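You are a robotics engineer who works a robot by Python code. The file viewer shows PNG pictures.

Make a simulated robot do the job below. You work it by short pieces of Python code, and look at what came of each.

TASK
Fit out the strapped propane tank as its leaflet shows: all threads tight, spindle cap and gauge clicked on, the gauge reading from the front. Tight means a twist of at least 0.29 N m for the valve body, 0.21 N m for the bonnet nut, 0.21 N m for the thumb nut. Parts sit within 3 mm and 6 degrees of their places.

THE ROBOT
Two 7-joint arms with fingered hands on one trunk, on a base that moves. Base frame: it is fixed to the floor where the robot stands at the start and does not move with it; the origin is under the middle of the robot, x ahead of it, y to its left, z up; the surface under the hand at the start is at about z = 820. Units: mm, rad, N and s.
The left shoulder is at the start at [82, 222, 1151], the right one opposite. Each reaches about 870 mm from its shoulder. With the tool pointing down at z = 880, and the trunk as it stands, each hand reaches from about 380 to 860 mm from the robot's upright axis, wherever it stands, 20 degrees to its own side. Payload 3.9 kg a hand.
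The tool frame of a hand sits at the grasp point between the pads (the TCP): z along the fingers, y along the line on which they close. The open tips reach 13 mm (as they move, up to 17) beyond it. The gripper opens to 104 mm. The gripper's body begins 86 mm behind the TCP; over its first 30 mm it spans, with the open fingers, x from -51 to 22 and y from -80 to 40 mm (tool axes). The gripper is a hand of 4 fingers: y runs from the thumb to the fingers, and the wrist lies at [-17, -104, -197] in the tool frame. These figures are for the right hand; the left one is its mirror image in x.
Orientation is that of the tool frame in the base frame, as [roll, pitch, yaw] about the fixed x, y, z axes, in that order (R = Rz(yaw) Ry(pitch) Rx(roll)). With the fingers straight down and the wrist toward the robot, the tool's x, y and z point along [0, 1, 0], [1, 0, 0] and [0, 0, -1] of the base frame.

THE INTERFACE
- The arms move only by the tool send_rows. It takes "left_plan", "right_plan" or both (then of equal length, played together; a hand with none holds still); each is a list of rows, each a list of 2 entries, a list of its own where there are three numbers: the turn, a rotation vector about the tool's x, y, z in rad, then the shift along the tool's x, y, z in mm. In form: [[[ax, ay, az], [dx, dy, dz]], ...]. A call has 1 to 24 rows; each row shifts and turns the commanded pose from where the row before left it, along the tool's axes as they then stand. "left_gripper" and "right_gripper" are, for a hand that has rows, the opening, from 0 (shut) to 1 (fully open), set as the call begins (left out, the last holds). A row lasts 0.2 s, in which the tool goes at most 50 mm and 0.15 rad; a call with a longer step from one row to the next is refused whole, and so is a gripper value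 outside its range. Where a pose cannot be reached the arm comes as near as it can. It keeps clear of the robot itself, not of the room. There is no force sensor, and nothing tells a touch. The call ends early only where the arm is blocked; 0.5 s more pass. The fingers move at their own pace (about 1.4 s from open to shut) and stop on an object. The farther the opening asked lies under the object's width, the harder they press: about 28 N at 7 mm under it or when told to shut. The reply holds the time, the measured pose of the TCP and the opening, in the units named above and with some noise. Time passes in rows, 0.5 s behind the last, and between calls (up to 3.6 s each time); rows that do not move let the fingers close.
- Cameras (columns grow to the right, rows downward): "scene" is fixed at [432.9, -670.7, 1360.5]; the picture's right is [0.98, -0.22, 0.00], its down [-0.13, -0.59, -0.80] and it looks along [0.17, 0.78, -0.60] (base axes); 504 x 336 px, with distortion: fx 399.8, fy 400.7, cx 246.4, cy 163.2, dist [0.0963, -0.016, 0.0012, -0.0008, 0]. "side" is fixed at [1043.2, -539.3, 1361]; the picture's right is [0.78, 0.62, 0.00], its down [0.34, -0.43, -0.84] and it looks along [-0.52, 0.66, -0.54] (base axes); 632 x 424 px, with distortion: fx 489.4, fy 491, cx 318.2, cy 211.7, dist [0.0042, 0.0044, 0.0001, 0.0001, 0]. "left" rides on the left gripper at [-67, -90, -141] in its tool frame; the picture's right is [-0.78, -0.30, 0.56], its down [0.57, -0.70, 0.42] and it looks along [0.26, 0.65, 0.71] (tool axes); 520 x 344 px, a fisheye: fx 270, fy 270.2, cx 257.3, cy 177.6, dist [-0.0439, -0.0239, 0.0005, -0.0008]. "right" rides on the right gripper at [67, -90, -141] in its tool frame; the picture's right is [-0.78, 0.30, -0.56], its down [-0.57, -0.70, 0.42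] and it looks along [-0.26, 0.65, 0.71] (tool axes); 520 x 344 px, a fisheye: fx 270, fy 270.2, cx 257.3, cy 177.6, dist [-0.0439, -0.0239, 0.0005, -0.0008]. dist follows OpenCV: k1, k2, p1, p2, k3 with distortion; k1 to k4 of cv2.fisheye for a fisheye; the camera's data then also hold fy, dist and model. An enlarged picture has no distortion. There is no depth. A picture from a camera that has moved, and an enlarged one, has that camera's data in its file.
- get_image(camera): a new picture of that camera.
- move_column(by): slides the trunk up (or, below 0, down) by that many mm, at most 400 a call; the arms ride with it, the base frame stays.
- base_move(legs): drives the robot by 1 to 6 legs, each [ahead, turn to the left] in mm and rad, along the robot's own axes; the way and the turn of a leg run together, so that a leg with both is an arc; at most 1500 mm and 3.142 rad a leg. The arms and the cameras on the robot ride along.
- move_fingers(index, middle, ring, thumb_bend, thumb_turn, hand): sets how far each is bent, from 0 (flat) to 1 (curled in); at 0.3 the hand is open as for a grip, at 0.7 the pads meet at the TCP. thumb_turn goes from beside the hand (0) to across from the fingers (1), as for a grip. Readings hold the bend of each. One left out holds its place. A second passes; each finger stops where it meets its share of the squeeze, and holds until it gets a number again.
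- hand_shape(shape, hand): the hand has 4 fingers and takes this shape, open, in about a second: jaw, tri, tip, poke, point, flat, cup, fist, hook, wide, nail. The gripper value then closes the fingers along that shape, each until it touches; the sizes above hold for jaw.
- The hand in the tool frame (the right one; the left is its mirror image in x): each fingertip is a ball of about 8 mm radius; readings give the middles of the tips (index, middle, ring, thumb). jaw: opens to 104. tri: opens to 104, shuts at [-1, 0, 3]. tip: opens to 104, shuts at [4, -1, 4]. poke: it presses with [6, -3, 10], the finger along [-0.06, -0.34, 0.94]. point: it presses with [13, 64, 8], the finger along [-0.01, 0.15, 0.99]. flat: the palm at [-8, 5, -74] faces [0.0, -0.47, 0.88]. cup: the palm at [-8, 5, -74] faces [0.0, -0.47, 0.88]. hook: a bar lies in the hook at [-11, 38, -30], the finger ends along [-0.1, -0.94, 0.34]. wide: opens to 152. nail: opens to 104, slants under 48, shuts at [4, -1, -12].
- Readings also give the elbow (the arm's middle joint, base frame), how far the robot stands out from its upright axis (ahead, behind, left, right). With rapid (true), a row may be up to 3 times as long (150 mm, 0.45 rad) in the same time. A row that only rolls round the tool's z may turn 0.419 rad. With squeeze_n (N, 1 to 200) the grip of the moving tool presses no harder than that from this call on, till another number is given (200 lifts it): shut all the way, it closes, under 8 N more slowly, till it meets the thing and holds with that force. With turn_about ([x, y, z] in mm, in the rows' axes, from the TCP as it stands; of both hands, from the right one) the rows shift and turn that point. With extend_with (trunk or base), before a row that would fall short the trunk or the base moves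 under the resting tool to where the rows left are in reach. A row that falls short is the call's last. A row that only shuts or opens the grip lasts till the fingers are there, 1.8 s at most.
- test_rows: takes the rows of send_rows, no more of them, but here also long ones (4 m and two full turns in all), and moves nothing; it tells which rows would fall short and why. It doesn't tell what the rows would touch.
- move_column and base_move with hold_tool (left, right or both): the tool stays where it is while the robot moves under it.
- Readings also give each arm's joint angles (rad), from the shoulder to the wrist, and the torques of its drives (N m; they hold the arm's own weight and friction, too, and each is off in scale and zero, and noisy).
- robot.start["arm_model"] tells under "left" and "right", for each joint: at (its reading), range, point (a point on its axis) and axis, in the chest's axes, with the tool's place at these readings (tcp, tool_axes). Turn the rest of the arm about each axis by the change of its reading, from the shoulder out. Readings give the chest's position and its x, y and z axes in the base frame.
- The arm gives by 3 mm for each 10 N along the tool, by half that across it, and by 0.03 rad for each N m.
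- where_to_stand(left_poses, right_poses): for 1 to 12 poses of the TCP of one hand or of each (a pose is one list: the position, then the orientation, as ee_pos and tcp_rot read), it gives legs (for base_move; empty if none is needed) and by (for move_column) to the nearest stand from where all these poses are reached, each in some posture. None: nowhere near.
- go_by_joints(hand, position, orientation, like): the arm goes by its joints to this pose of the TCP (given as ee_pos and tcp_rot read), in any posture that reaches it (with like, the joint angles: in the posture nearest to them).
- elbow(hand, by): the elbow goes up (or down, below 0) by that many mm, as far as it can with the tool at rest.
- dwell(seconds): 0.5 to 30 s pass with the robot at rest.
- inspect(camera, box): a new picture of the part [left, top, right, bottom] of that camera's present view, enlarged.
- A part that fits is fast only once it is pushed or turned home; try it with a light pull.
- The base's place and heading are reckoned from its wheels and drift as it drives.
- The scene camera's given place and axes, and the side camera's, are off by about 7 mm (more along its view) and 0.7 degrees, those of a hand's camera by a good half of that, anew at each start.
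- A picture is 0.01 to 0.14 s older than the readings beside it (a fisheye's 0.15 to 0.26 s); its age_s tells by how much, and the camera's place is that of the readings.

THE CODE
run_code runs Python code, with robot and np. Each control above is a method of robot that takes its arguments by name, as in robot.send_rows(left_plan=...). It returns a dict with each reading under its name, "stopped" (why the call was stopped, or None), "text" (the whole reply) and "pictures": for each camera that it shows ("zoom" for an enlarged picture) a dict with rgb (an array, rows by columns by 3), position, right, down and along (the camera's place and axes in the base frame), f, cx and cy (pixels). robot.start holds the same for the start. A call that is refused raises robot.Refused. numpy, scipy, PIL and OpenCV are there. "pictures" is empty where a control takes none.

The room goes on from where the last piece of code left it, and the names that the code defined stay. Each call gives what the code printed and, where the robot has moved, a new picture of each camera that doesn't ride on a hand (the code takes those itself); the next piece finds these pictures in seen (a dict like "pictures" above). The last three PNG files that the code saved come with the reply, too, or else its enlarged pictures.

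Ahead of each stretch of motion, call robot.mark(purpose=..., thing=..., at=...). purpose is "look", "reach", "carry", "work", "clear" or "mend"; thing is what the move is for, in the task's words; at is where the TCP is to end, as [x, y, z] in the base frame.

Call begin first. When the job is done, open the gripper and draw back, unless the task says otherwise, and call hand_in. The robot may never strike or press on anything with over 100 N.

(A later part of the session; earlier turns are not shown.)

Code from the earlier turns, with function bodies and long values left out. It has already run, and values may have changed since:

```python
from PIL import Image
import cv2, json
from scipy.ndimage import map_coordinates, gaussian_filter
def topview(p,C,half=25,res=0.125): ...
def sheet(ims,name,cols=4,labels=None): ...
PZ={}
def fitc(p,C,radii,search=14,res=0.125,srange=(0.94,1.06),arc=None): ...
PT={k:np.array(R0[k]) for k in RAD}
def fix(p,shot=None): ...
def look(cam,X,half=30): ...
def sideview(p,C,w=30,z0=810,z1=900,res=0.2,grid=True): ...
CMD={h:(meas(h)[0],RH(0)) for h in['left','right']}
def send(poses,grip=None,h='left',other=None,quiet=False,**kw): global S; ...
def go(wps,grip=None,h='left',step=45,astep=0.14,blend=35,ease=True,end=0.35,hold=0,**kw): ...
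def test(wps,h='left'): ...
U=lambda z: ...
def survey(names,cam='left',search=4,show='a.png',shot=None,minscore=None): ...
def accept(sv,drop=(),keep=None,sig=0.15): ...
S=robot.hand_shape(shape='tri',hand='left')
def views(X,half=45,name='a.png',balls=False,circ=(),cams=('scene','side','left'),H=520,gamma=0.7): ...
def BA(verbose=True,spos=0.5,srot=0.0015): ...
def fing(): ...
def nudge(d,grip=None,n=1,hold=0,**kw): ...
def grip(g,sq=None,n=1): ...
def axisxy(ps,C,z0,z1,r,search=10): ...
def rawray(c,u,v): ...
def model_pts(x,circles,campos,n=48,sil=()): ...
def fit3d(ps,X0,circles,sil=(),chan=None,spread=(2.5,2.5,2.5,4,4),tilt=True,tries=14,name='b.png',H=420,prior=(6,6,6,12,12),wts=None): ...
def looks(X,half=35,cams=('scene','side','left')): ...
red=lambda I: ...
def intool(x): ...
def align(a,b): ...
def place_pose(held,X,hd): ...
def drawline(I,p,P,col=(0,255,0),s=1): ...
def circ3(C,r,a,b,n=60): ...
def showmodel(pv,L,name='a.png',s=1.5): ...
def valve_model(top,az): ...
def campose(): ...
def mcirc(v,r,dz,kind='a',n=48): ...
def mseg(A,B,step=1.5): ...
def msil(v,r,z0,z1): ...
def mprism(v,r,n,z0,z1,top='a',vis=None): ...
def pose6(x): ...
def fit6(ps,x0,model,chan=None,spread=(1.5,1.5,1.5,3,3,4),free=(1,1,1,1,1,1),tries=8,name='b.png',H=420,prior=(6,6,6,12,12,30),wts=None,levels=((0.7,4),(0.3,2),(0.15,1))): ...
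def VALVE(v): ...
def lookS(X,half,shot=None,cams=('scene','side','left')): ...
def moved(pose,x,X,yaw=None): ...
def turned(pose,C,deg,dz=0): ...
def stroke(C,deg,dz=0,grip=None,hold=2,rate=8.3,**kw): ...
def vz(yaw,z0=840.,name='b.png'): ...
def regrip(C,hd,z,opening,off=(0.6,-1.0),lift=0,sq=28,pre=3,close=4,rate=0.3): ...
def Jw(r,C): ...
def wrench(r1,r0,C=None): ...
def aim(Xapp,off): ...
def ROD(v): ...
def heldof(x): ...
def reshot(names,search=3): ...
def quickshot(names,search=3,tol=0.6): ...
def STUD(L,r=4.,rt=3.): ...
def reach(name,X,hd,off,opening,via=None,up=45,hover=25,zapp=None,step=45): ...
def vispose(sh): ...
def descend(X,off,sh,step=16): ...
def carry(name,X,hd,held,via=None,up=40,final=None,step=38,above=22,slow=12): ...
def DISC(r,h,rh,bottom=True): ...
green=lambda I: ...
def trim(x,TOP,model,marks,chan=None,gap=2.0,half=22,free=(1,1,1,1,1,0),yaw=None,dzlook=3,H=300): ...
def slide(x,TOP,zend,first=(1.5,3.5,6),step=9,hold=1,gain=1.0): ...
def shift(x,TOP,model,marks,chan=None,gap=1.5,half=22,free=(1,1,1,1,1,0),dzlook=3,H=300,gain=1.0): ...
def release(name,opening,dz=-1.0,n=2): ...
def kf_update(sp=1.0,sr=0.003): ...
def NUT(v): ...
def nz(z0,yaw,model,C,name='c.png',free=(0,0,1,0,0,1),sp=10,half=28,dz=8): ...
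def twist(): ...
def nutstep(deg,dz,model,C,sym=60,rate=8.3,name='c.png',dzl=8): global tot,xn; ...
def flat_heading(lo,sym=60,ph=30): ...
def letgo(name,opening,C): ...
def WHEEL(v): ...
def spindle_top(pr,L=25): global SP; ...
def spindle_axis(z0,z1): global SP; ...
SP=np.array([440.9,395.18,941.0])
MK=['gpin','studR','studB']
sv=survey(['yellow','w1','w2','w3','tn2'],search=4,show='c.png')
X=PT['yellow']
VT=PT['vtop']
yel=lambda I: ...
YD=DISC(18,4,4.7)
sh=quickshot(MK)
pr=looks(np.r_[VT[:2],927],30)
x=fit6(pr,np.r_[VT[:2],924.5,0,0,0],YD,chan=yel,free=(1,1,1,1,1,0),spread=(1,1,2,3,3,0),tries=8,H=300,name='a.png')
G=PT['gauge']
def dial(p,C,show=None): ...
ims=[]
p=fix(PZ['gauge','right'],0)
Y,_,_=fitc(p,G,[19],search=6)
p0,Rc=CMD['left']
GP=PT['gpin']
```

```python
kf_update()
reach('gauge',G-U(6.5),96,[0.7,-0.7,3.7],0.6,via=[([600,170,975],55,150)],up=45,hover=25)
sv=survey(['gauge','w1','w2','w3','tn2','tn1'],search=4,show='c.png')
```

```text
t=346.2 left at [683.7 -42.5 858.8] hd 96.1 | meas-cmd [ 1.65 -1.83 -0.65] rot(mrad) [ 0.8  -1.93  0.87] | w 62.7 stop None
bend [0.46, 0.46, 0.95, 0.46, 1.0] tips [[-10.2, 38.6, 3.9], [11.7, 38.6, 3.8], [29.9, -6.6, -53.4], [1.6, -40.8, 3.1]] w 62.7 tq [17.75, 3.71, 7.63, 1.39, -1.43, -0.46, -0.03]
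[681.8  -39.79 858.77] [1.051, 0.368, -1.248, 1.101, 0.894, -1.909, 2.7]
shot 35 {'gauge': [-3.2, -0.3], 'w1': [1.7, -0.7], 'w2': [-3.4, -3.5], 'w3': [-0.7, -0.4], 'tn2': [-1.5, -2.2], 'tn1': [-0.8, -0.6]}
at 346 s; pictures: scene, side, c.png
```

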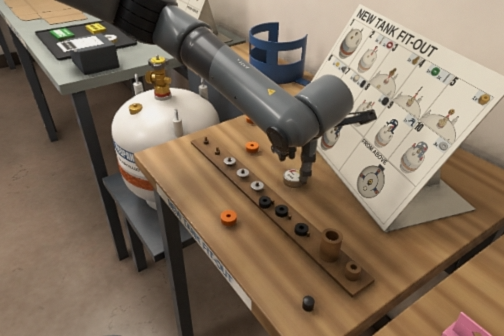

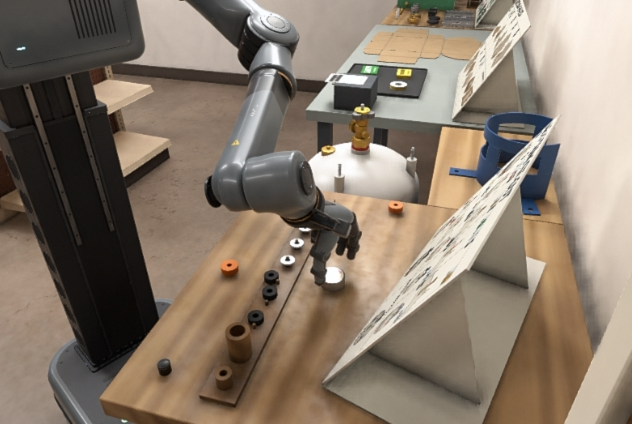

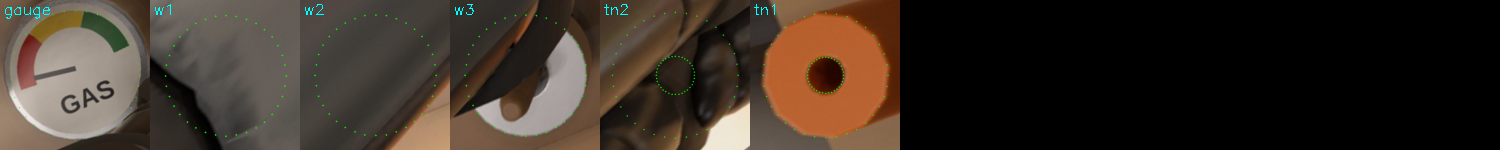

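```python
sh=quickshot(['w3','tn1'])
descend(G-U(7),[0.7,-0.7,3.6],sh); grip(0.0,24,n=1)
GP=PT['gpin']
def GAUGE(v): return [mcirc(v,21,16.3),mcirc(v,18.8,17),mcirc(v,21,0,'n'),mcirc(v,21,8,'n')]+msil(v,21,0,16)
hg=(np.array([1.0,-1.5,13.5]),np.array([0,0,-1.]))
carry('gauge',GP+U(7),95,hg,via=[([540,160,925],95,120),([364,290,905],95,50)],up=50,final=GP+U(5),above=25)
sh=quickshot(['studL','studB','studR'])
pr=lookS(GP+U(10),34,sh); x=fit6(pr,np.r_[GP+U(7),0,0,0],GAUGE,free=(1,1,1,1,1,0),spread=(2,2,2,4,4,0),tries=14,H=400); print(x[:3]-GP,heldof(x))
T=dial(pr['left'],x[:3]+pose6(x)@U(17)); Image.fromarray(cv2.resize(T,(300,300))).save('c.png')
```

```text
shot 36 {'w3': [-0.8, -0.3], 'tn1': [-0.8, -0.6]}
  used ['w3', 'tn1'] [ 0.43 -0.36 -0.12  1.13  0.5  -0.02] [0.01 0.01]
vis [682.52 -39.53 858.79] d [ -0.46  -1.14 -24.94]
t=349.4 left at [682.4 -40.4 834.2] hd 96.1 | meas-cmd [ 0.15  1.94 -0.09] rot(mrad) [ 0.55 -1.55  0.52] | w 30.9 stop None
bend [0.59, 0.59, 0.98, 0.6, 1.0] tips [[-9.3, 22.8, 3.7], [10.4, 23.1, 3.5], [31.2, -7.4, -59.2], [0.1, -26.6, 3.3]] w 30.9 tq [19.29, 3.06, 7.09, 2.05, -1.28, -0.48, -0.01]
t=354.9 left at [364.5 366.8 842.9] hd 95.0 | meas-cmd [-0.62  1.59  0.79] rot(mrad) [ 2.76 -1.77 -0.67] | w 29.4 stop None
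bend [0.58, 0.59, 1.0, 0.6, 1.0] tips [[-9.3, 22.8, 3.7], [11.2, 22.0, 3.8], [29.8, -3.9, -65.0], [-1.8, -25.4, 2.4]] w 29.4 tq [1.11, 6.73, 7.94, 2.93, -1.4, -0.54, 0.06]
[-0.826, 1.281, -0.087, 2.253, 0.374, -1.499, 2.445]
shot 37 {'studL': [0.0, 0.1], 'studB': [1.0, -0.2], 'studR': [-0.1, -1.1]}
  used ['studL', 'studB', 'studR'] [ 0.45 -0.61  0.97 -1.47 -2.   -0.54] [0.02 0.06 0.05]
fit [364.34 366.09 829.15] tilt deg [ 0.   -0.01] yaw 0.0 score 1.118
[0.08 2.45 7.53] (array([-0.05,  0.07, 15.82]), array([-0.,  0., -1.]))
arc starts [323.5] ends [107.]
at 355 s; pictures: scene, side, b.png, c.png
```

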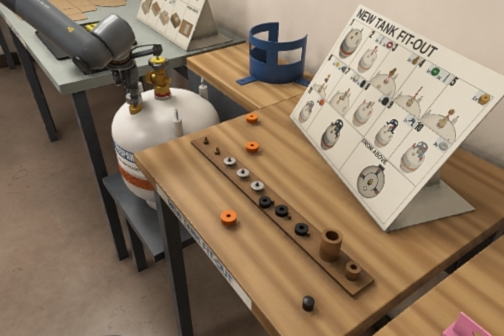

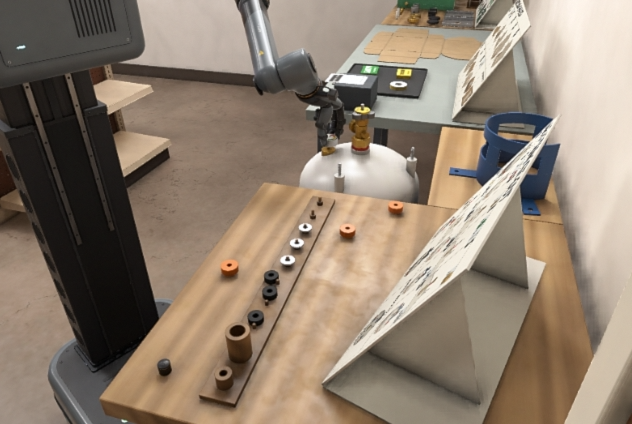

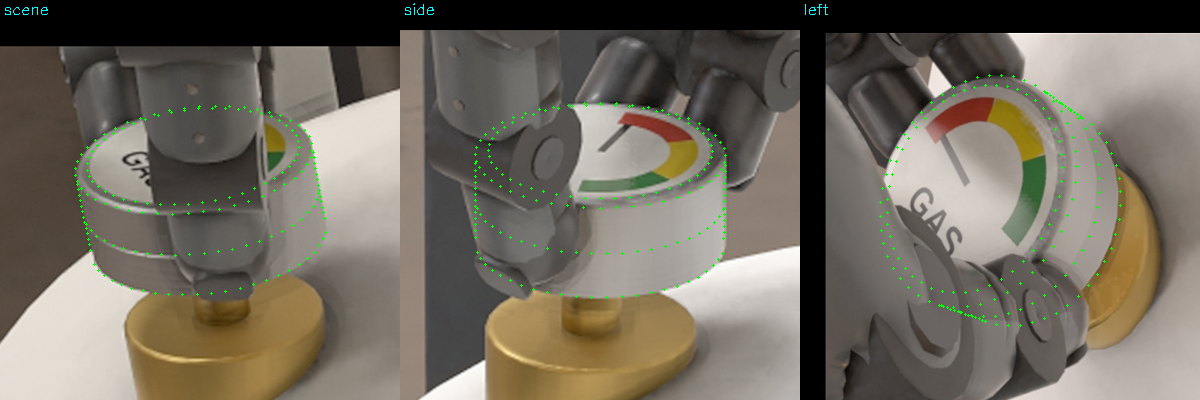

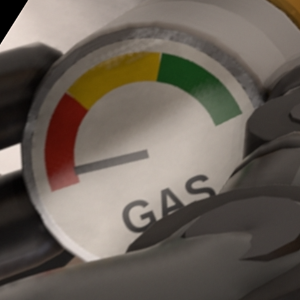

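```python
def gfit(z,name='b.png',cams=('scene','side'),free=(1,1,1,0,0,0)):
    pr=looks(np.r_[GP[:2],z+4],32,cams); x=fit6(pr,np.r_[GP[:2],z,0,0,0],GAUGE,free=free,spread=(1,1,2,2,2,0),tries=10,H=330,name=name); print('off',x[:3]-GP); return x
pp=looks(GP-U(5),28,('scene','side')); print('boss',axisxy(pp,GP,805,811,18,3)-GP)
P=turned(CMD['left'],x,1.0); P=(P[0]+np.r_[(GP-x[:3])[:2],-5.5],P[1]); go([P],step=4,hold=2)
x=gfit(GP[2]+2)
```

```text
axis [364.25 363.63] z 808.0 res [-0. -0.] r [np.float64(17.6), np.float64(17.8)]
boss [0. 0. 0.]
t=356.1 left at [365.5 364.4 838.4] hd 96.1 | meas-cmd [0.63 1.04 1.5 ] rot(mrad) [ 0.06 -1.73  1.16] | w 29.4 stop None
fit [364.97 364.01 822.99] tilt deg [0. 0.] yaw 0.0 score 0.941
off [0.72 0.38 1.37]
at 356 s; pictures: scene, side, b.png
```

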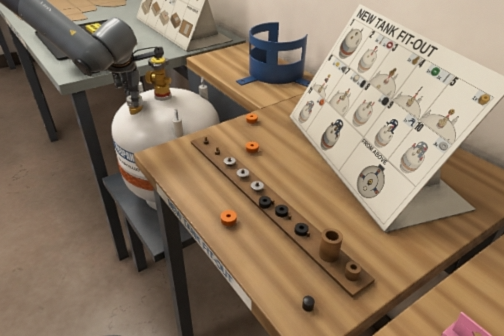

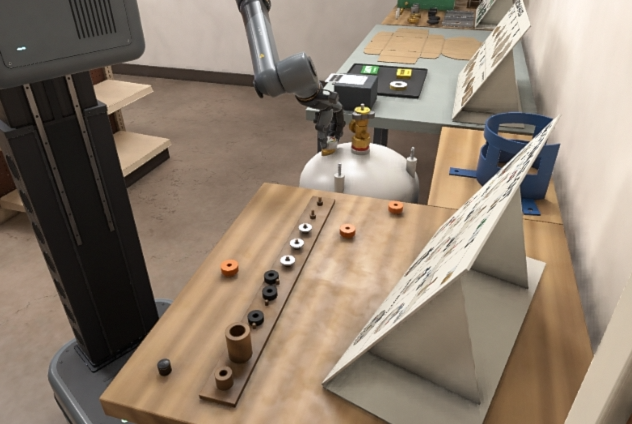

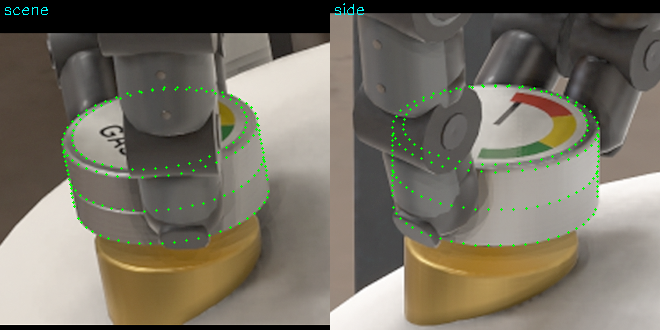

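```python
robot.mark(purpose='work',thing='gauge',at=list(CMD['left'][0]-U(12)))
r_free=S
slide(x,GP,812.5,first=(1.5,3.5,6),step=2.5,hold=2); wrench(S,r_free)
x=gfit(816)
```

```text
t=357.6 left at [364.3 363.2 830.3] hd 96.1 | meas-cmd [0.15 0.21 3.89] rot(mrad) [ 3.36 -4.4   2.17] | w 29.3 stop None
bend [0.58, 0.59, 1.0, 0.6, 1.0] tips [[-9.3, 22.8, 3.7], [11.2, 22.0, 3.8], [29.8, -3.9, -65.0], [0.0, -25.9, 3.6]] w 29.3 tq [-0.77, 6.28, 4.75, 2.77, -0.2, 0.0, -0.1]
hand pushes: F [-2.06 -1.68 -5.63] M [ 0.02 -0.1  -0.03] +- [0.23 0.22 0.14] resid [-0.81  0.92 -0.12  0.11 -0.02  0.03  0.  ]
fit [364.67 362.97 815.5 ] tilt deg [0. 0.] yaw 0.0 score 1.006
off [ 0.41 -0.66 -6.12]
at 358 s; pictures: scene, side, b.png
```

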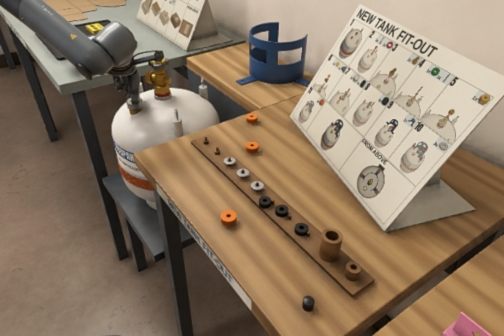

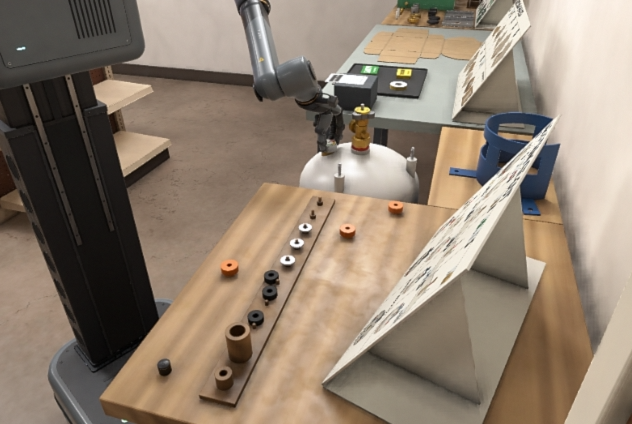

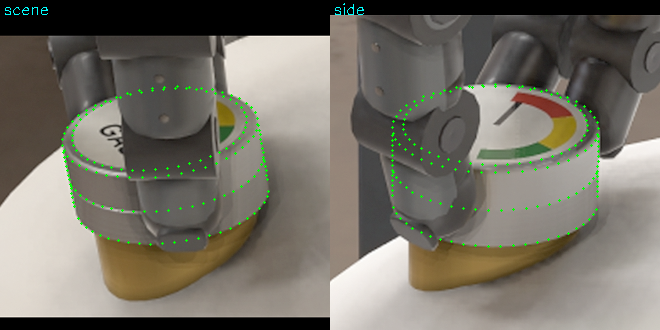

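```python
nudge([0,0,-8],n=4,hold=2); fing(); wrench(S,r_free)
x=gfit(815)
```

```text
t=358.9 left at [365.7 363.  829.6] hd 96.1 | meas-cmd [ 1.55  0.01 11.19] rot(mrad) [ 7.76 -7.96  2.19] | w 30.5 stop None
bend [0.59, 0.59, 1.0, 0.6, 1.0] tips [[-9.3, 22.8, 3.7], [11.0, 21.8, 3.2], [29.8, -3.9, -65.0], [0.0, -25.9, 3.6]] w 30.5 tq [-1.68, 4.53, 1.7, 1.67, 1.19, 1.45, -0.26]
hand pushes: F [  0.54  -1.48 -19.71] M [-0.04 -0.04 -0.1 ] +- [0.23 0.22 0.14] resid [-0.56  1.29  0.    0.07  0.02  0.03  0.  ]
fit [364.59 363.22 815.38] tilt deg [0. 0.] yaw 0.0 score 0.985
off [ 0.34 -0.41 -6.23]
at 359 s; pictures: scene, side, b.png
```

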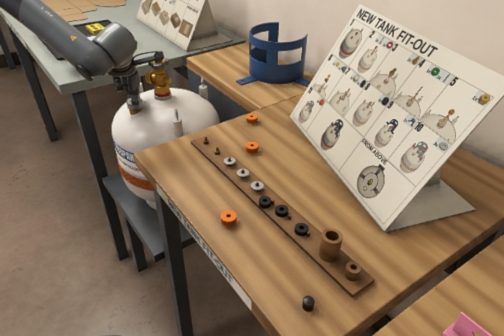

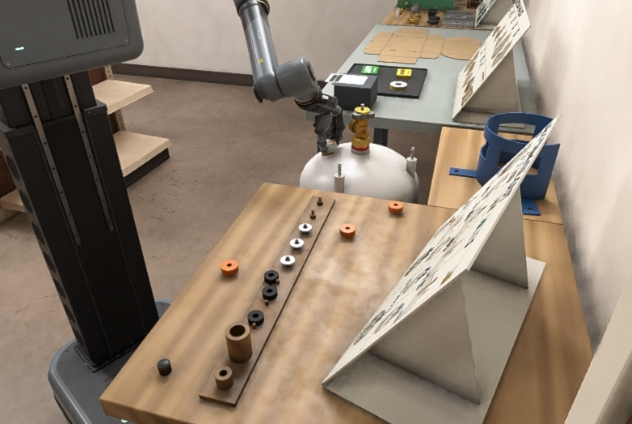

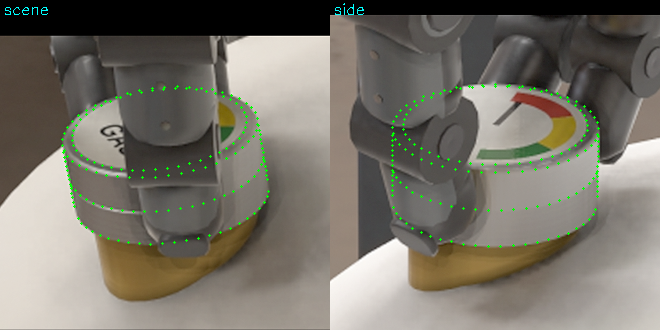

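```python
nudge([0,0,14],n=4,hold=2); fing(); wrench(S,r_free)
x=gfit(815.5)
```

```text
t=360.2 left at [365.1 364.  830.4] hd 96.2 | meas-cmd [ 0.95  1.01 -2.01] rot(mrad) [-2.11 -1.96  3.16] | w 29.6 stop None
bend [0.58, 0.59, 1.0, 0.6, 1.0] tips [[-9.3, 22.8, 3.7], [10.9, 21.6, 4.5], [29.8, -3.9, -65.0], [0.0, -25.9, 3.6]] w 29.6 tq [1.6, 7.9, 6.98, 2.61, -1.46, -1.28, -0.07]
hand pushes: F [-2.95  0.22  4.32] M [ 0.09 -0.   -0.06] +- [0.23 0.22 0.14] resid [ 0.62  0.58 -0.65  0.01 -0.02 -0.01  0.  ]
fit [364.69 362.99 815.52] tilt deg [0. 0.] yaw 0.0 score 1.015
off [ 0.44 -0.64 -6.1 ]
at 360 s; pictures: scene, side, b.png
```

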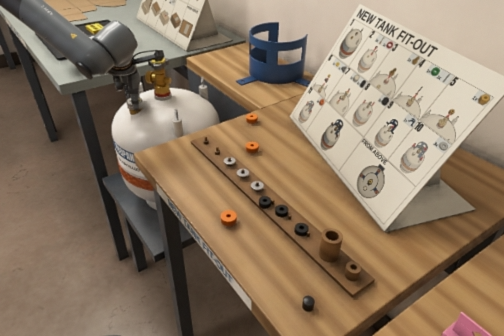

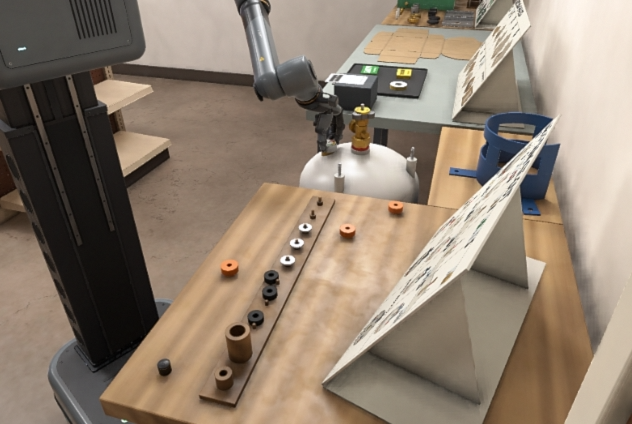

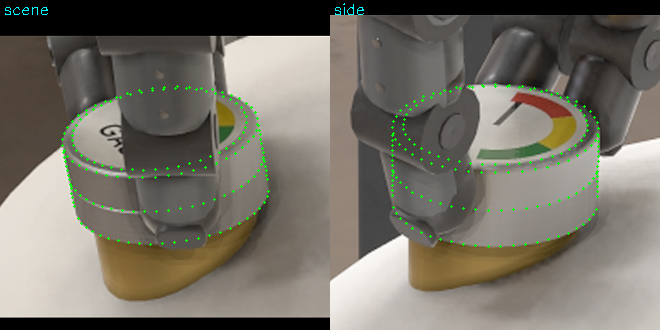

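```python
nudge([0,0,2.2],n=1,hold=2); fing(); wrench(S,r_free)
x=gfit(815.5,name=None)
if x[2]<816.2:
    p0,Rc=CMD['left']; robot.mark(purpose='clear',thing='gauge',at=list(p0-U(5)))
    send([(p0-U(3),Rc),(p0-U(5),Rc)],quiet=True); send([CMD['left']]*2,0.56); kf_update()
    x=gfit(815.5,cams=('scene','side'))
    sh=quickshot(['studL','studB']); p=lookS(GP+U(10),30,sh,('left','side'))
    sheet([cv2.resize(dial(p[c],np.r_[GP[:2],832.2]),(400,400)) for c in p],'c.png',2)
```

```text
t=360.9 left at [365.  364.1 830.8] hd 96.2 | meas-cmd [ 0.85  1.11 -3.81] rot(mrad) [-2.21 -0.97  3.16] | w 29.2 stop None
bend [0.58, 0.59, 1.0, 0.6, 1.0] tips [[-9.3, 22.8, 3.7], [10.9, 21.6, 4.5], [29.8, -3.9, -65.0], [-0.2, -26.5, 2.8]] w 29.2 tq [1.18, 8.33, 8.43, 2.18, -1.84, -1.75, -0.07]
hand pushes: F [-3.48  1.93  7.42] M [ 0.01  0.01 -0.1 ] +- [0.23 0.22 0.14] resid [ 0.12  0.32 -0.13  0.01  0.   -0.    0.  ]
fit [364.7  362.96 815.52] tilt deg [0. 0.] yaw 0.0 score 1.003
off [ 0.45 -0.68 -6.09]
t=363.5 left at [363.1 363.5 831.3] hd 96.1 | meas-cmd [-1.05  0.51  1.69] rot(mrad) [ 1.95 -0.53  2.16] | w 57.7 stop None
fit [364.6  363.31 815.41] tilt deg [0. 0.] yaw 0.0 score 1.000
off [ 0.35 -0.32 -6.21]
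shot 38 {'studL': [-0.4, 0.7], 'studB': [-0.4, 0.5]}
  used ['studL', 'studB'] [ 0.28  0.18 -0.35 -0.16  0.71 -0.11] [0.01 0.01]
arc starts [315.] ends [103.]
arc starts [340.5] ends [111.5]
at 364 s; pictures: scene, side, b.png, c.png
```

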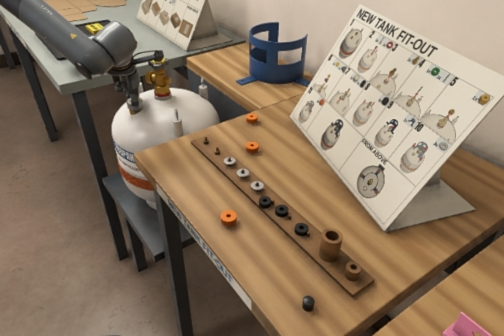

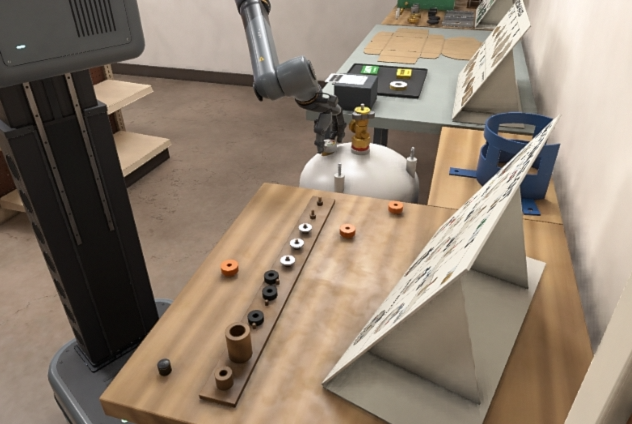

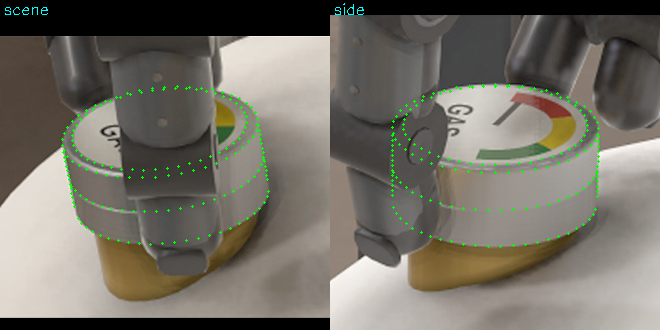

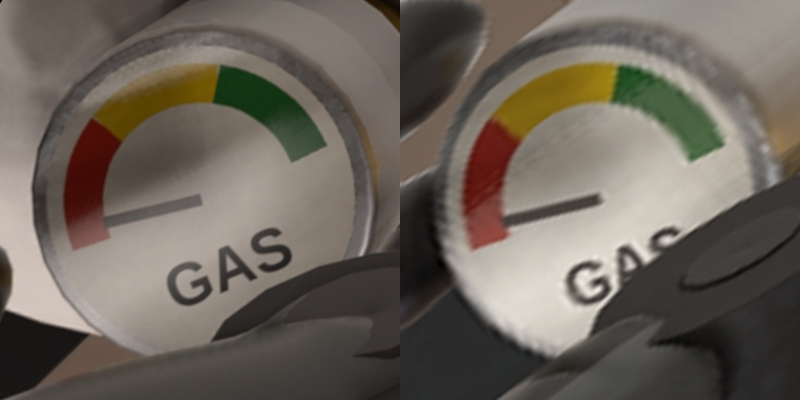

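```python
X=np.r_[PT['cap'][:2],831.0]
p0=CMD['left'][0]
reach('spindle cap',X,-42,[1.3,-0.3,3.6],0.36,via=[([390,290,905],90,50),([570,130,945],35,170)],up=45,hover=24)
sv=survey(['cap'],search=4,show='c.png'); print(PT['cap'])
ims=[sideview(look(c,X,25),X,20,810,850,0.13) for c in['scene','side']]; sheet(ims,'a.png',2)
```

```text
t=369.0 left at [ 609.9 -322.6  862. ] hd -41.9 | meas-cmd [-1.2   1.05  3.4 ] rot(mrad) [-1.14  0.23  1.24] | w 37.9 stop None
bend [0.55, 0.55, 0.95, 0.55, 1.0] tips [[-8.4, 26.9, 3.8], [10.8, 27.0, 4.2], [29.1, -6.9, -54.3], [-0.2, -26.4, 2.7]] w 37.9 tq [15.97, -0.32, 9.07, 4.1, -1.26, 0.6, 0.12]
[ 609.44 -321.99  860.56] [0.948, 0.284, -1.312, 1.417, 0.497, -0.937, 0.881]
shot 39 {'cap': [0.0, -0.1]}
[ 611.75 -322.49  834.93]
at 369 s; pictures: scene, side, c.png, a.png
```

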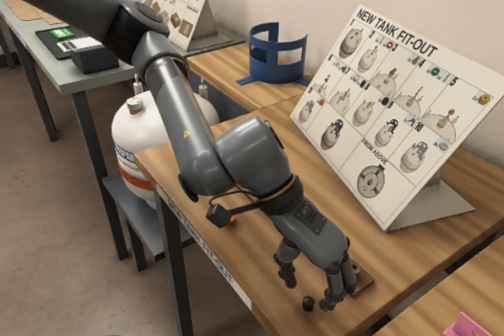

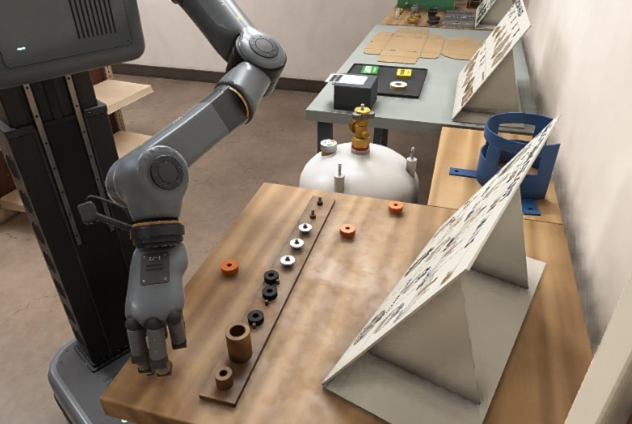

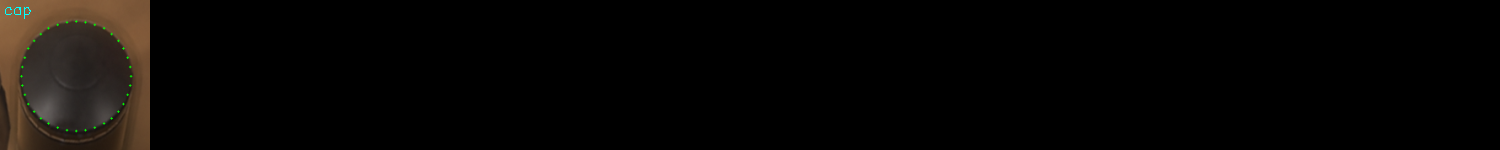

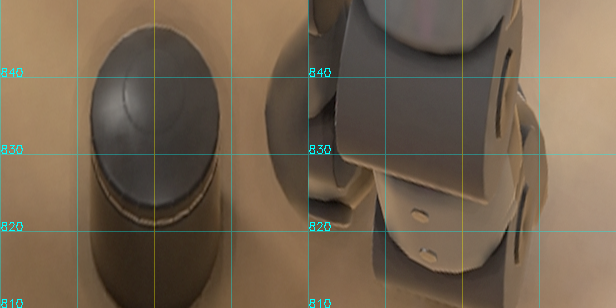

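```python
sh=quickshot(['cap'])
descend(np.r_[PT['cap'][:2],829.6],[1.3,-0.3,3.6],sh); grip(0.0,8,n=1)
ps=views(X,25,H=300)
def CAP(v): return [mcirc(v,8.5,14.8,'f'),mcirc(v,8.5,13,'n'),mcirc(v,8.5,0,'n')]+msil(v,8.5,0,14.5)
carry('spindle cap',SP+U(7),25,(np.array([1.8,1.0,13.5]),np.array([0,0,-1.])),via=[([590,120,975],0,170)],up=70,final=VT+U(40))
sh=quickshot(MK); spindle_axis(931,937)
pr=lookS(SP+U(10),24,sh); x=fit6(pr,np.r_[SP+U(7),0,0,0],CAP,free=(1,1,1,1,1,0),spread=(2,2,2,6,6,0),tries=20,H=400); print(x[:3]-SP,heldof(x))
```

```text
shot 40 {'cap': [-0.0, -0.1]}
  used ['cap'] [-0.04  0.08 -0.02 -0.1  -0.04  0.02] [0.]
vis [ 609.45 -321.89  860.56] d [  1.65  -1.76 -27.36]
t=372.2 left at [ 612.3 -325.   833.5] hd -41.9 | meas-cmd [0.08 0.17 0.29] rot(mrad) [0.67 0.52 1.55] | w 9.5 stop None
bend [0.69, 0.69, 0.99, 0.64, 1.0] tips [[-7.6, 10.3, 3.9], [11.3, 9.8, 3.7], [29.6, -7.3, -60.2], [-0.2, -15.2, 2.1]] w 9.5 tq [16.55, -1.03, 8.46, 3.83, -1.33, 0.57, -0.01]
t=378.9 left at [440.2 393.5 962.5] hd 25.0 | meas-cmd [-0.21  0.39  1.  ] rot(mrad) [ 1.58 -1.02 -0.13] | w 8.4 stop None
bend [0.69, 0.69, 1.0, 0.65, 1.0] tips [[-8.5, 9.1, 4.2], [11.3, 9.8, 3.7], [29.8, -4.7, -63.9], [0.0, -14.2, 1.7]] w 8.4 tq [3.1, 10.39, 6.26, -2.32, 0.1, -0.45, -0.07]
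[0.679, 2.372, -1.785, 2.187, -0.297, -0.192, 2.375]
shot 41 {'gpin': [-2.9, -1.2], 'studR': [0.1, -0.6], 'studB': [0.7, -0.3]}
  used ['studR', 'studB'] [-0.11  0.16  0.58 -1.55 -0.44 -1.03] [0.03 0.03]
axis [440.61 394.91] z 934.0 res [0. 0.] r [np.float64(4.0), np.float64(4.0)]
  spindle top [ 0.34  0.31 38.99]
fit [438.94 395.91 949.26] tilt deg [-0.05  3.28] yaw 0.0 score 1.192
[-1.71  0.96  8.26] (array([ 2.34, -0.99, 12.33]), array([-0.02,  0.05, -1.  ]))
at 379 s; pictures: scene, side, a.png, b.png
```

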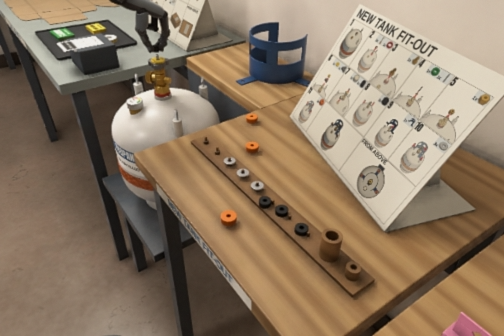

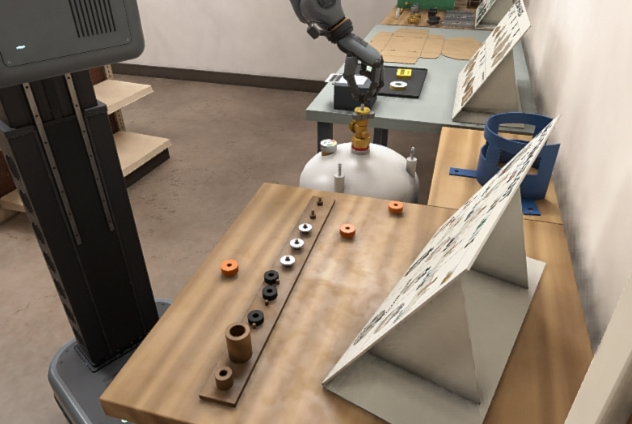

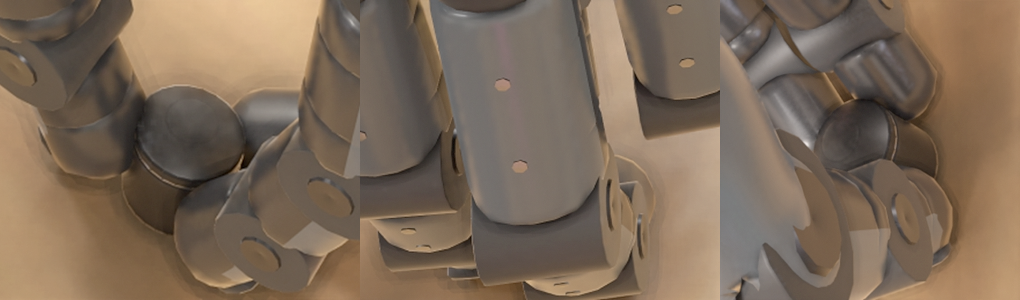

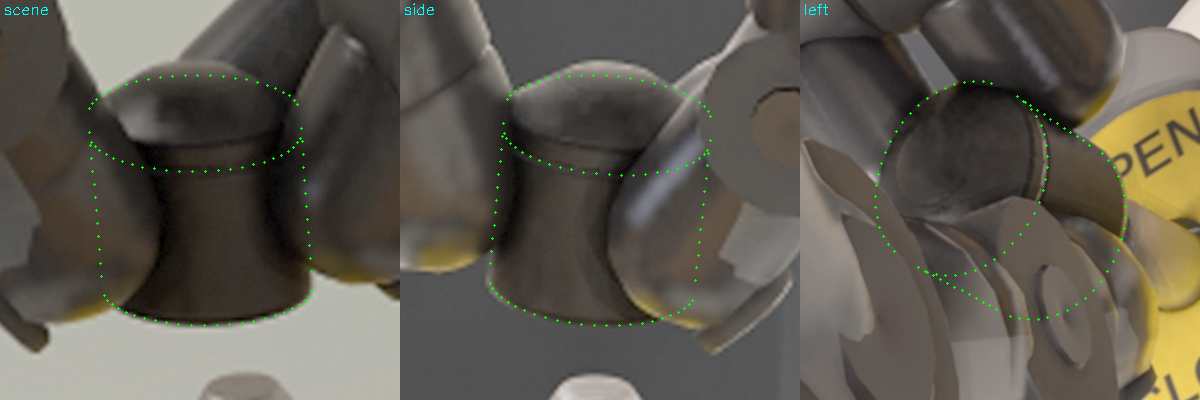

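```python
MK=['studR','studB']
print(test([moved(CMD['left'],x,SP+U(2.5)),moved(CMD['left'],x,SP-U(20))]).split('\n')[0])
x=trim(x,SP,CAP,MK,gap=2.5,half=24,dzlook=8)
if np.hypot(*(x[:2]-SP[:2]))>0.9: x=shift(x,SP,CAP,MK,gap=2,half=24,dzlook=8)
assert np.hypot(*(x[:2]-SP[:2]))<1.0
r_free=S; robot.mark(purpose='work',thing='spindle cap',at=list(CMD['left'][0]-U(16)))
slide(x,SP,927.5,step=3.5,hold=2); wrench(S,r_free)
def cfit(z,name='c.png',cams=('scene','side','left')):
    pr=looks(np.r_[VT[:2],z+6],24,cams); x=fit6(pr,np.r_[SP[:2],z,0,0,0],CAP,free=(1,1,1,1,1,0),spread=(.7,.7,2.5,2,2,0),tries=14,H=330,name=name,prior=(2,2,8,6,6,6)); return x
x=cfit(930)
```

```text
every row is in reach
t=380.2 left at [441.9 392.1 955.6] hd 25.1 | meas-cmd [ 0.59 -0.16 -0.58] rot(mrad) [ 4.55 -2.26  0.56] | w 8.4 stop None
shot 42 {'studR': [1.1, 0.7], 'studB': [1.8, 1.2]}
  used ['studR', 'studB'] [ 0.59  0.48 -0.19 -2.39  0.95 -0.65] [0.02 0.03]
fit [440.67 394.41 942.36] tilt deg [ 0.23 -1.03] yaw 0.0 score 1.186
off [ 0.02 -0.54  1.36]
t=381.9 left at [441.1 392.7 940.7] hd 25.1 | meas-cmd [-0.2  -0.1  -0.62] rot(mrad) [ 4.55 -2.26  0.56] | w 8.7 stop None
bend [0.69, 0.69, 1.0, 0.65, 1.0] tips [[-8.5, 9.1, 4.2], [11.0, 9.2, 3.7], [29.8, -4.7, -63.9], [0.0, -14.2, 1.7]] w 8.7 tq [1.9, 7.67, 5.59, -0.78, 0.04, -0.15, -0.08]
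hand pushes: F [-0.79 -1.2  -0.08] M [ 0.11  0.04 -0.06] +- [0.2  0.23 0.18] resid [ 0.06 -0.01 -0.14  0.54  0.18 -0.04 -0.01]
fit [441.67 394.47 929.06] tilt deg [7.05 0.14] yaw 0.0 score 0.624
at 382 s; pictures: scene, side, b.png, c.png
```

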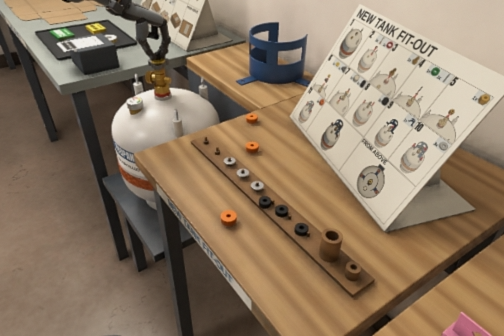

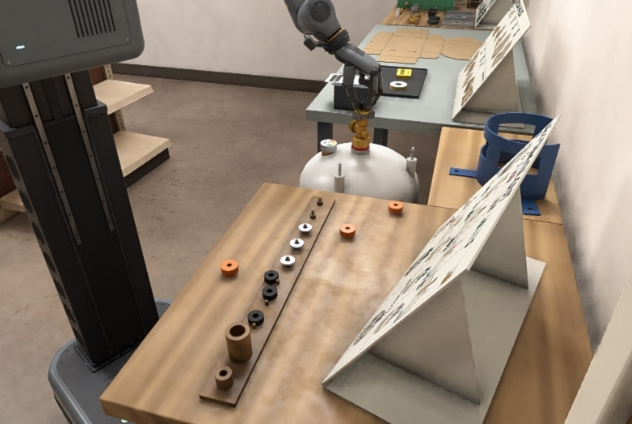

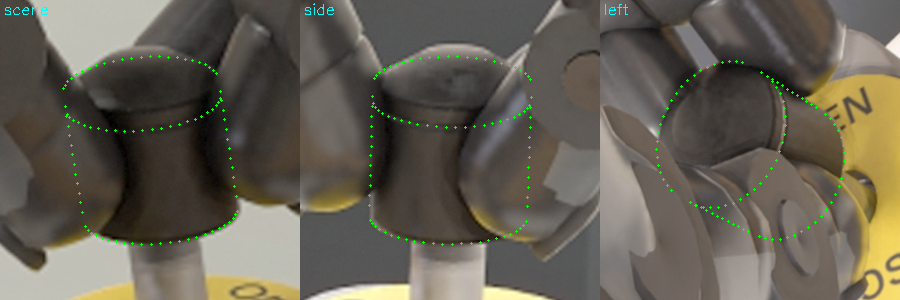

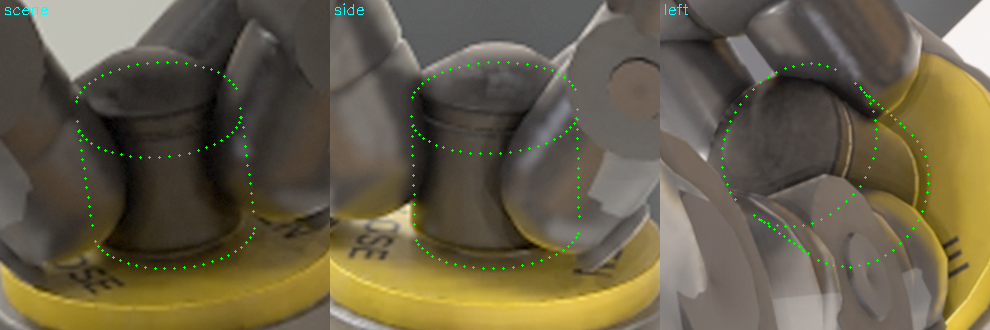

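```python
def capview(lab): 
    return [cv2.putText(sideview(look(c,np.r_[VT[:2],936],20),np.r_[SP[:2],0],14,920,952,0.1),lab,(40,12),0,0.5,(255,255,0)) for c in['scene','side']]
CV=capview('set on')
nudge([0,0,-8],grip=0.0,n=4,hold=2,squeeze_n=16); fing(); wrench(S,r_free)
CV+=capview('pressed'); sheet(CV,'a.png',4)
```

```text
t=383.2 left at [442.2 391.5 939.9] hd 25.1 | meas-cmd [ 0.9  -1.3   6.58] rot(mrad) [ 7.08 -7.7   0.69] | w 7.4 stop None
bend [0.69, 0.69, 1.0, 0.65, 1.0] tips [[-7.5, 9.8, 4.0], [10.7, 10.0, 3.6], [30.3, -3.9, -65.0], [0.1, -13.4, 1.6]] w 7.4 tq [-1.17, 4.52, 2.75, -0.62, -0.08, 0.69, -0.14]
hand pushes: F [  0.51  -0.7  -12.32] M [ 0.07  0.03 -0.03] +- [0.2  0.23 0.18] resid [-0.55 -0.12  0.2   0.29  0.09 -0.03 -0.01]
at 383 s; pictures: scene, side, a.png
```

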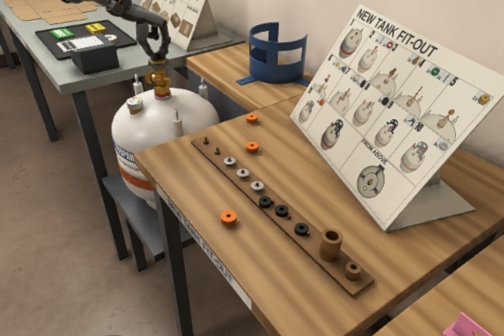

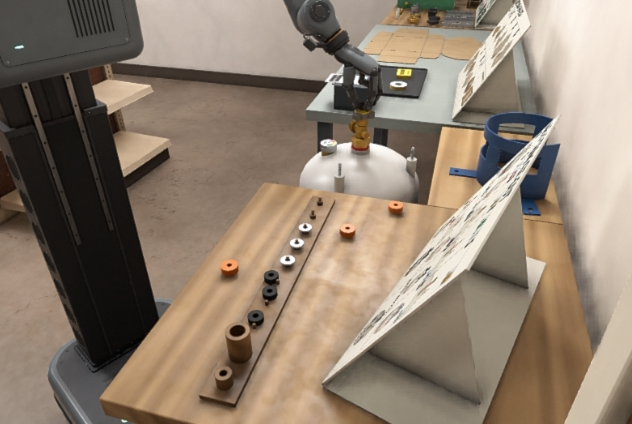

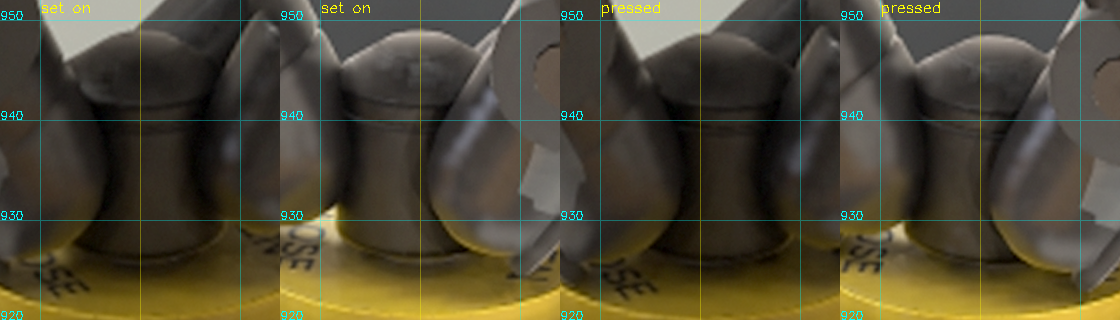

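```python
nudge([0,0,12],n=4,hold=2); fing(); wrench(S,r_free)
CV=CV[2:]+capview('pulled'); sheet(CV,'a.png',4)
```

```text
t=385.1 left at [442.8 392.  944.6] hd 24.9 | meas-cmd [ 1.5  -0.8  -0.72] rot(mrad) [ 1.89 -1.29 -1.48] | w 6.2 stop None
bend [0.69, 0.69, 1.0, 0.66, 1.0] tips [[-8.2, 8.9, 4.0], [10.4, 8.7, 4.1], [30.3, -3.9, -65.0], [-1.1, -13.6, 1.0]] w 6.2 tq [2.11, 7.3, 6.66, -1.77, 0.04, -0.59, -0.04]
hand pushes: F [ 2.65  0.48 -1.97] M [ 0.1   0.   -0.07] +- [0.21 0.23 0.18] resid [-0.5  -0.09  0.13  0.35  0.07 -0.04 -0.01]
at 385 s; pictures: scene, side, a.png
```

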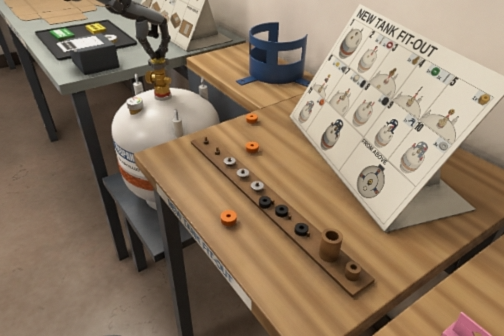

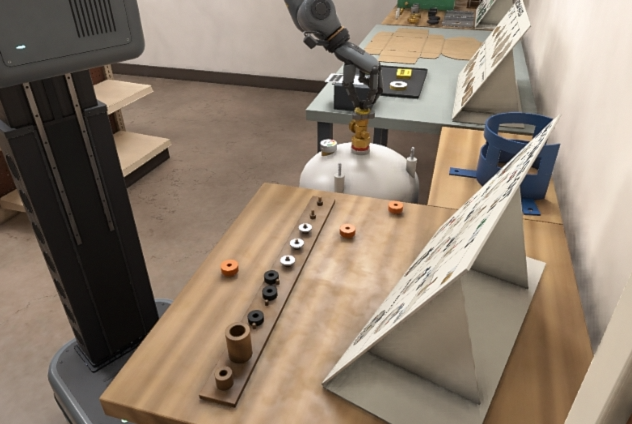

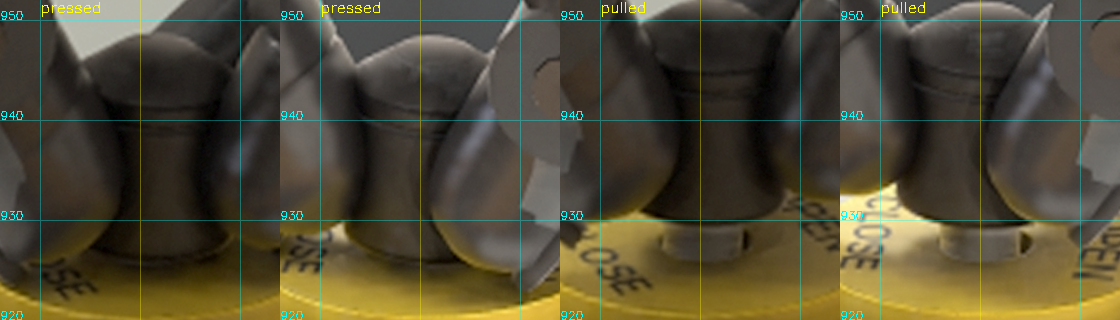

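```python
nudge([0,0,10.5],n=3,hold=2); fing()
ps=views(np.r_[VT[:2],938],24,H=420)
```

```text
t=386.8 left at [440.7 391.5 955.2] hd 24.9 | meas-cmd [-0.6  -1.3  -0.62] rot(mrad) [ 1.89 -1.29 -1.48] | w 6.4 stop None
bend [0.69, 0.69, 1.0, 0.66, 1.0] tips [[-8.2, 8.9, 4.0], [10.4, 8.7, 4.1], [30.3, -3.9, -65.0], [0.1, -12.3, 2.0]] w 6.4 tq [2.93, 8.3, 6.3, -2.16, -0.07, -0.38, 0.0]
at 387 s; pictures: scene, side, a.png
```

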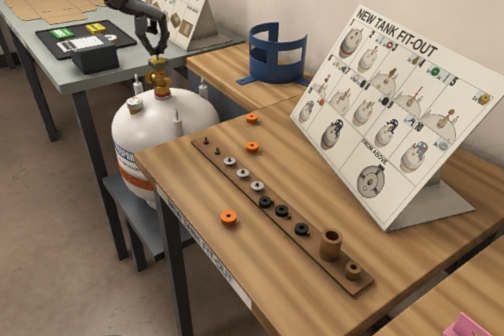

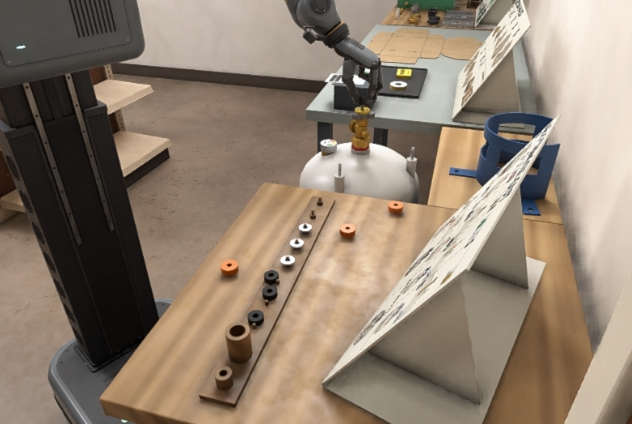

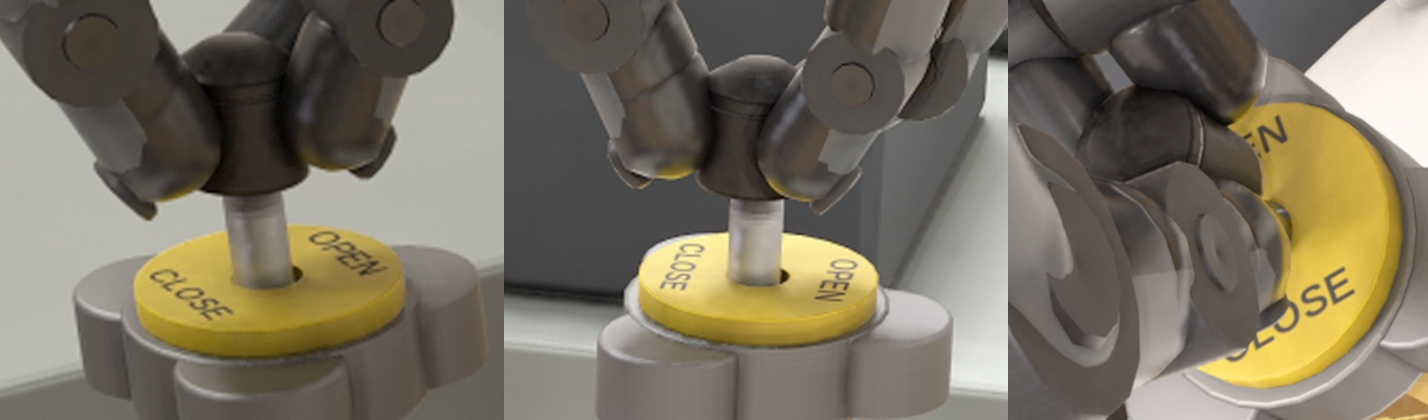

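```python
ims=[sideview(look(c,np.r_[VT[:2],938],14),np.r_[SP[:2],0],11,926,950,0.05,grid=g) for c in['scene','side'] for g in(False,)]; sheet(ims,'a.png',2)
```

```text
at 387 s; pictures: a.png
```

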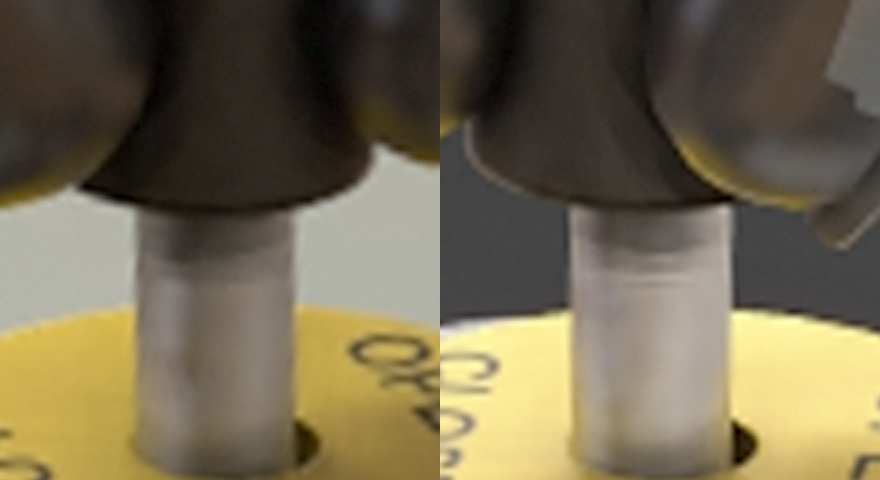

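```python
nudge([0,0,3.5],n=1,hold=2)
ims=[sideview(look(c,np.r_[VT[:2],940],14),np.r_[SP[:2],0],11,926,950,0.07,grid=False) for c in['scene','side']]; sheet(ims,'a.png',2)
```

```text
t=387.5 left at [441.8 392.8 957.5] hd 24.9 | meas-cmd [ 0.5   0.   -1.82] rot(mrad) [ 3.71 -0.45 -1.48] | w 6.4 stop None
at 388 s; pictures: scene, side, a.png
```

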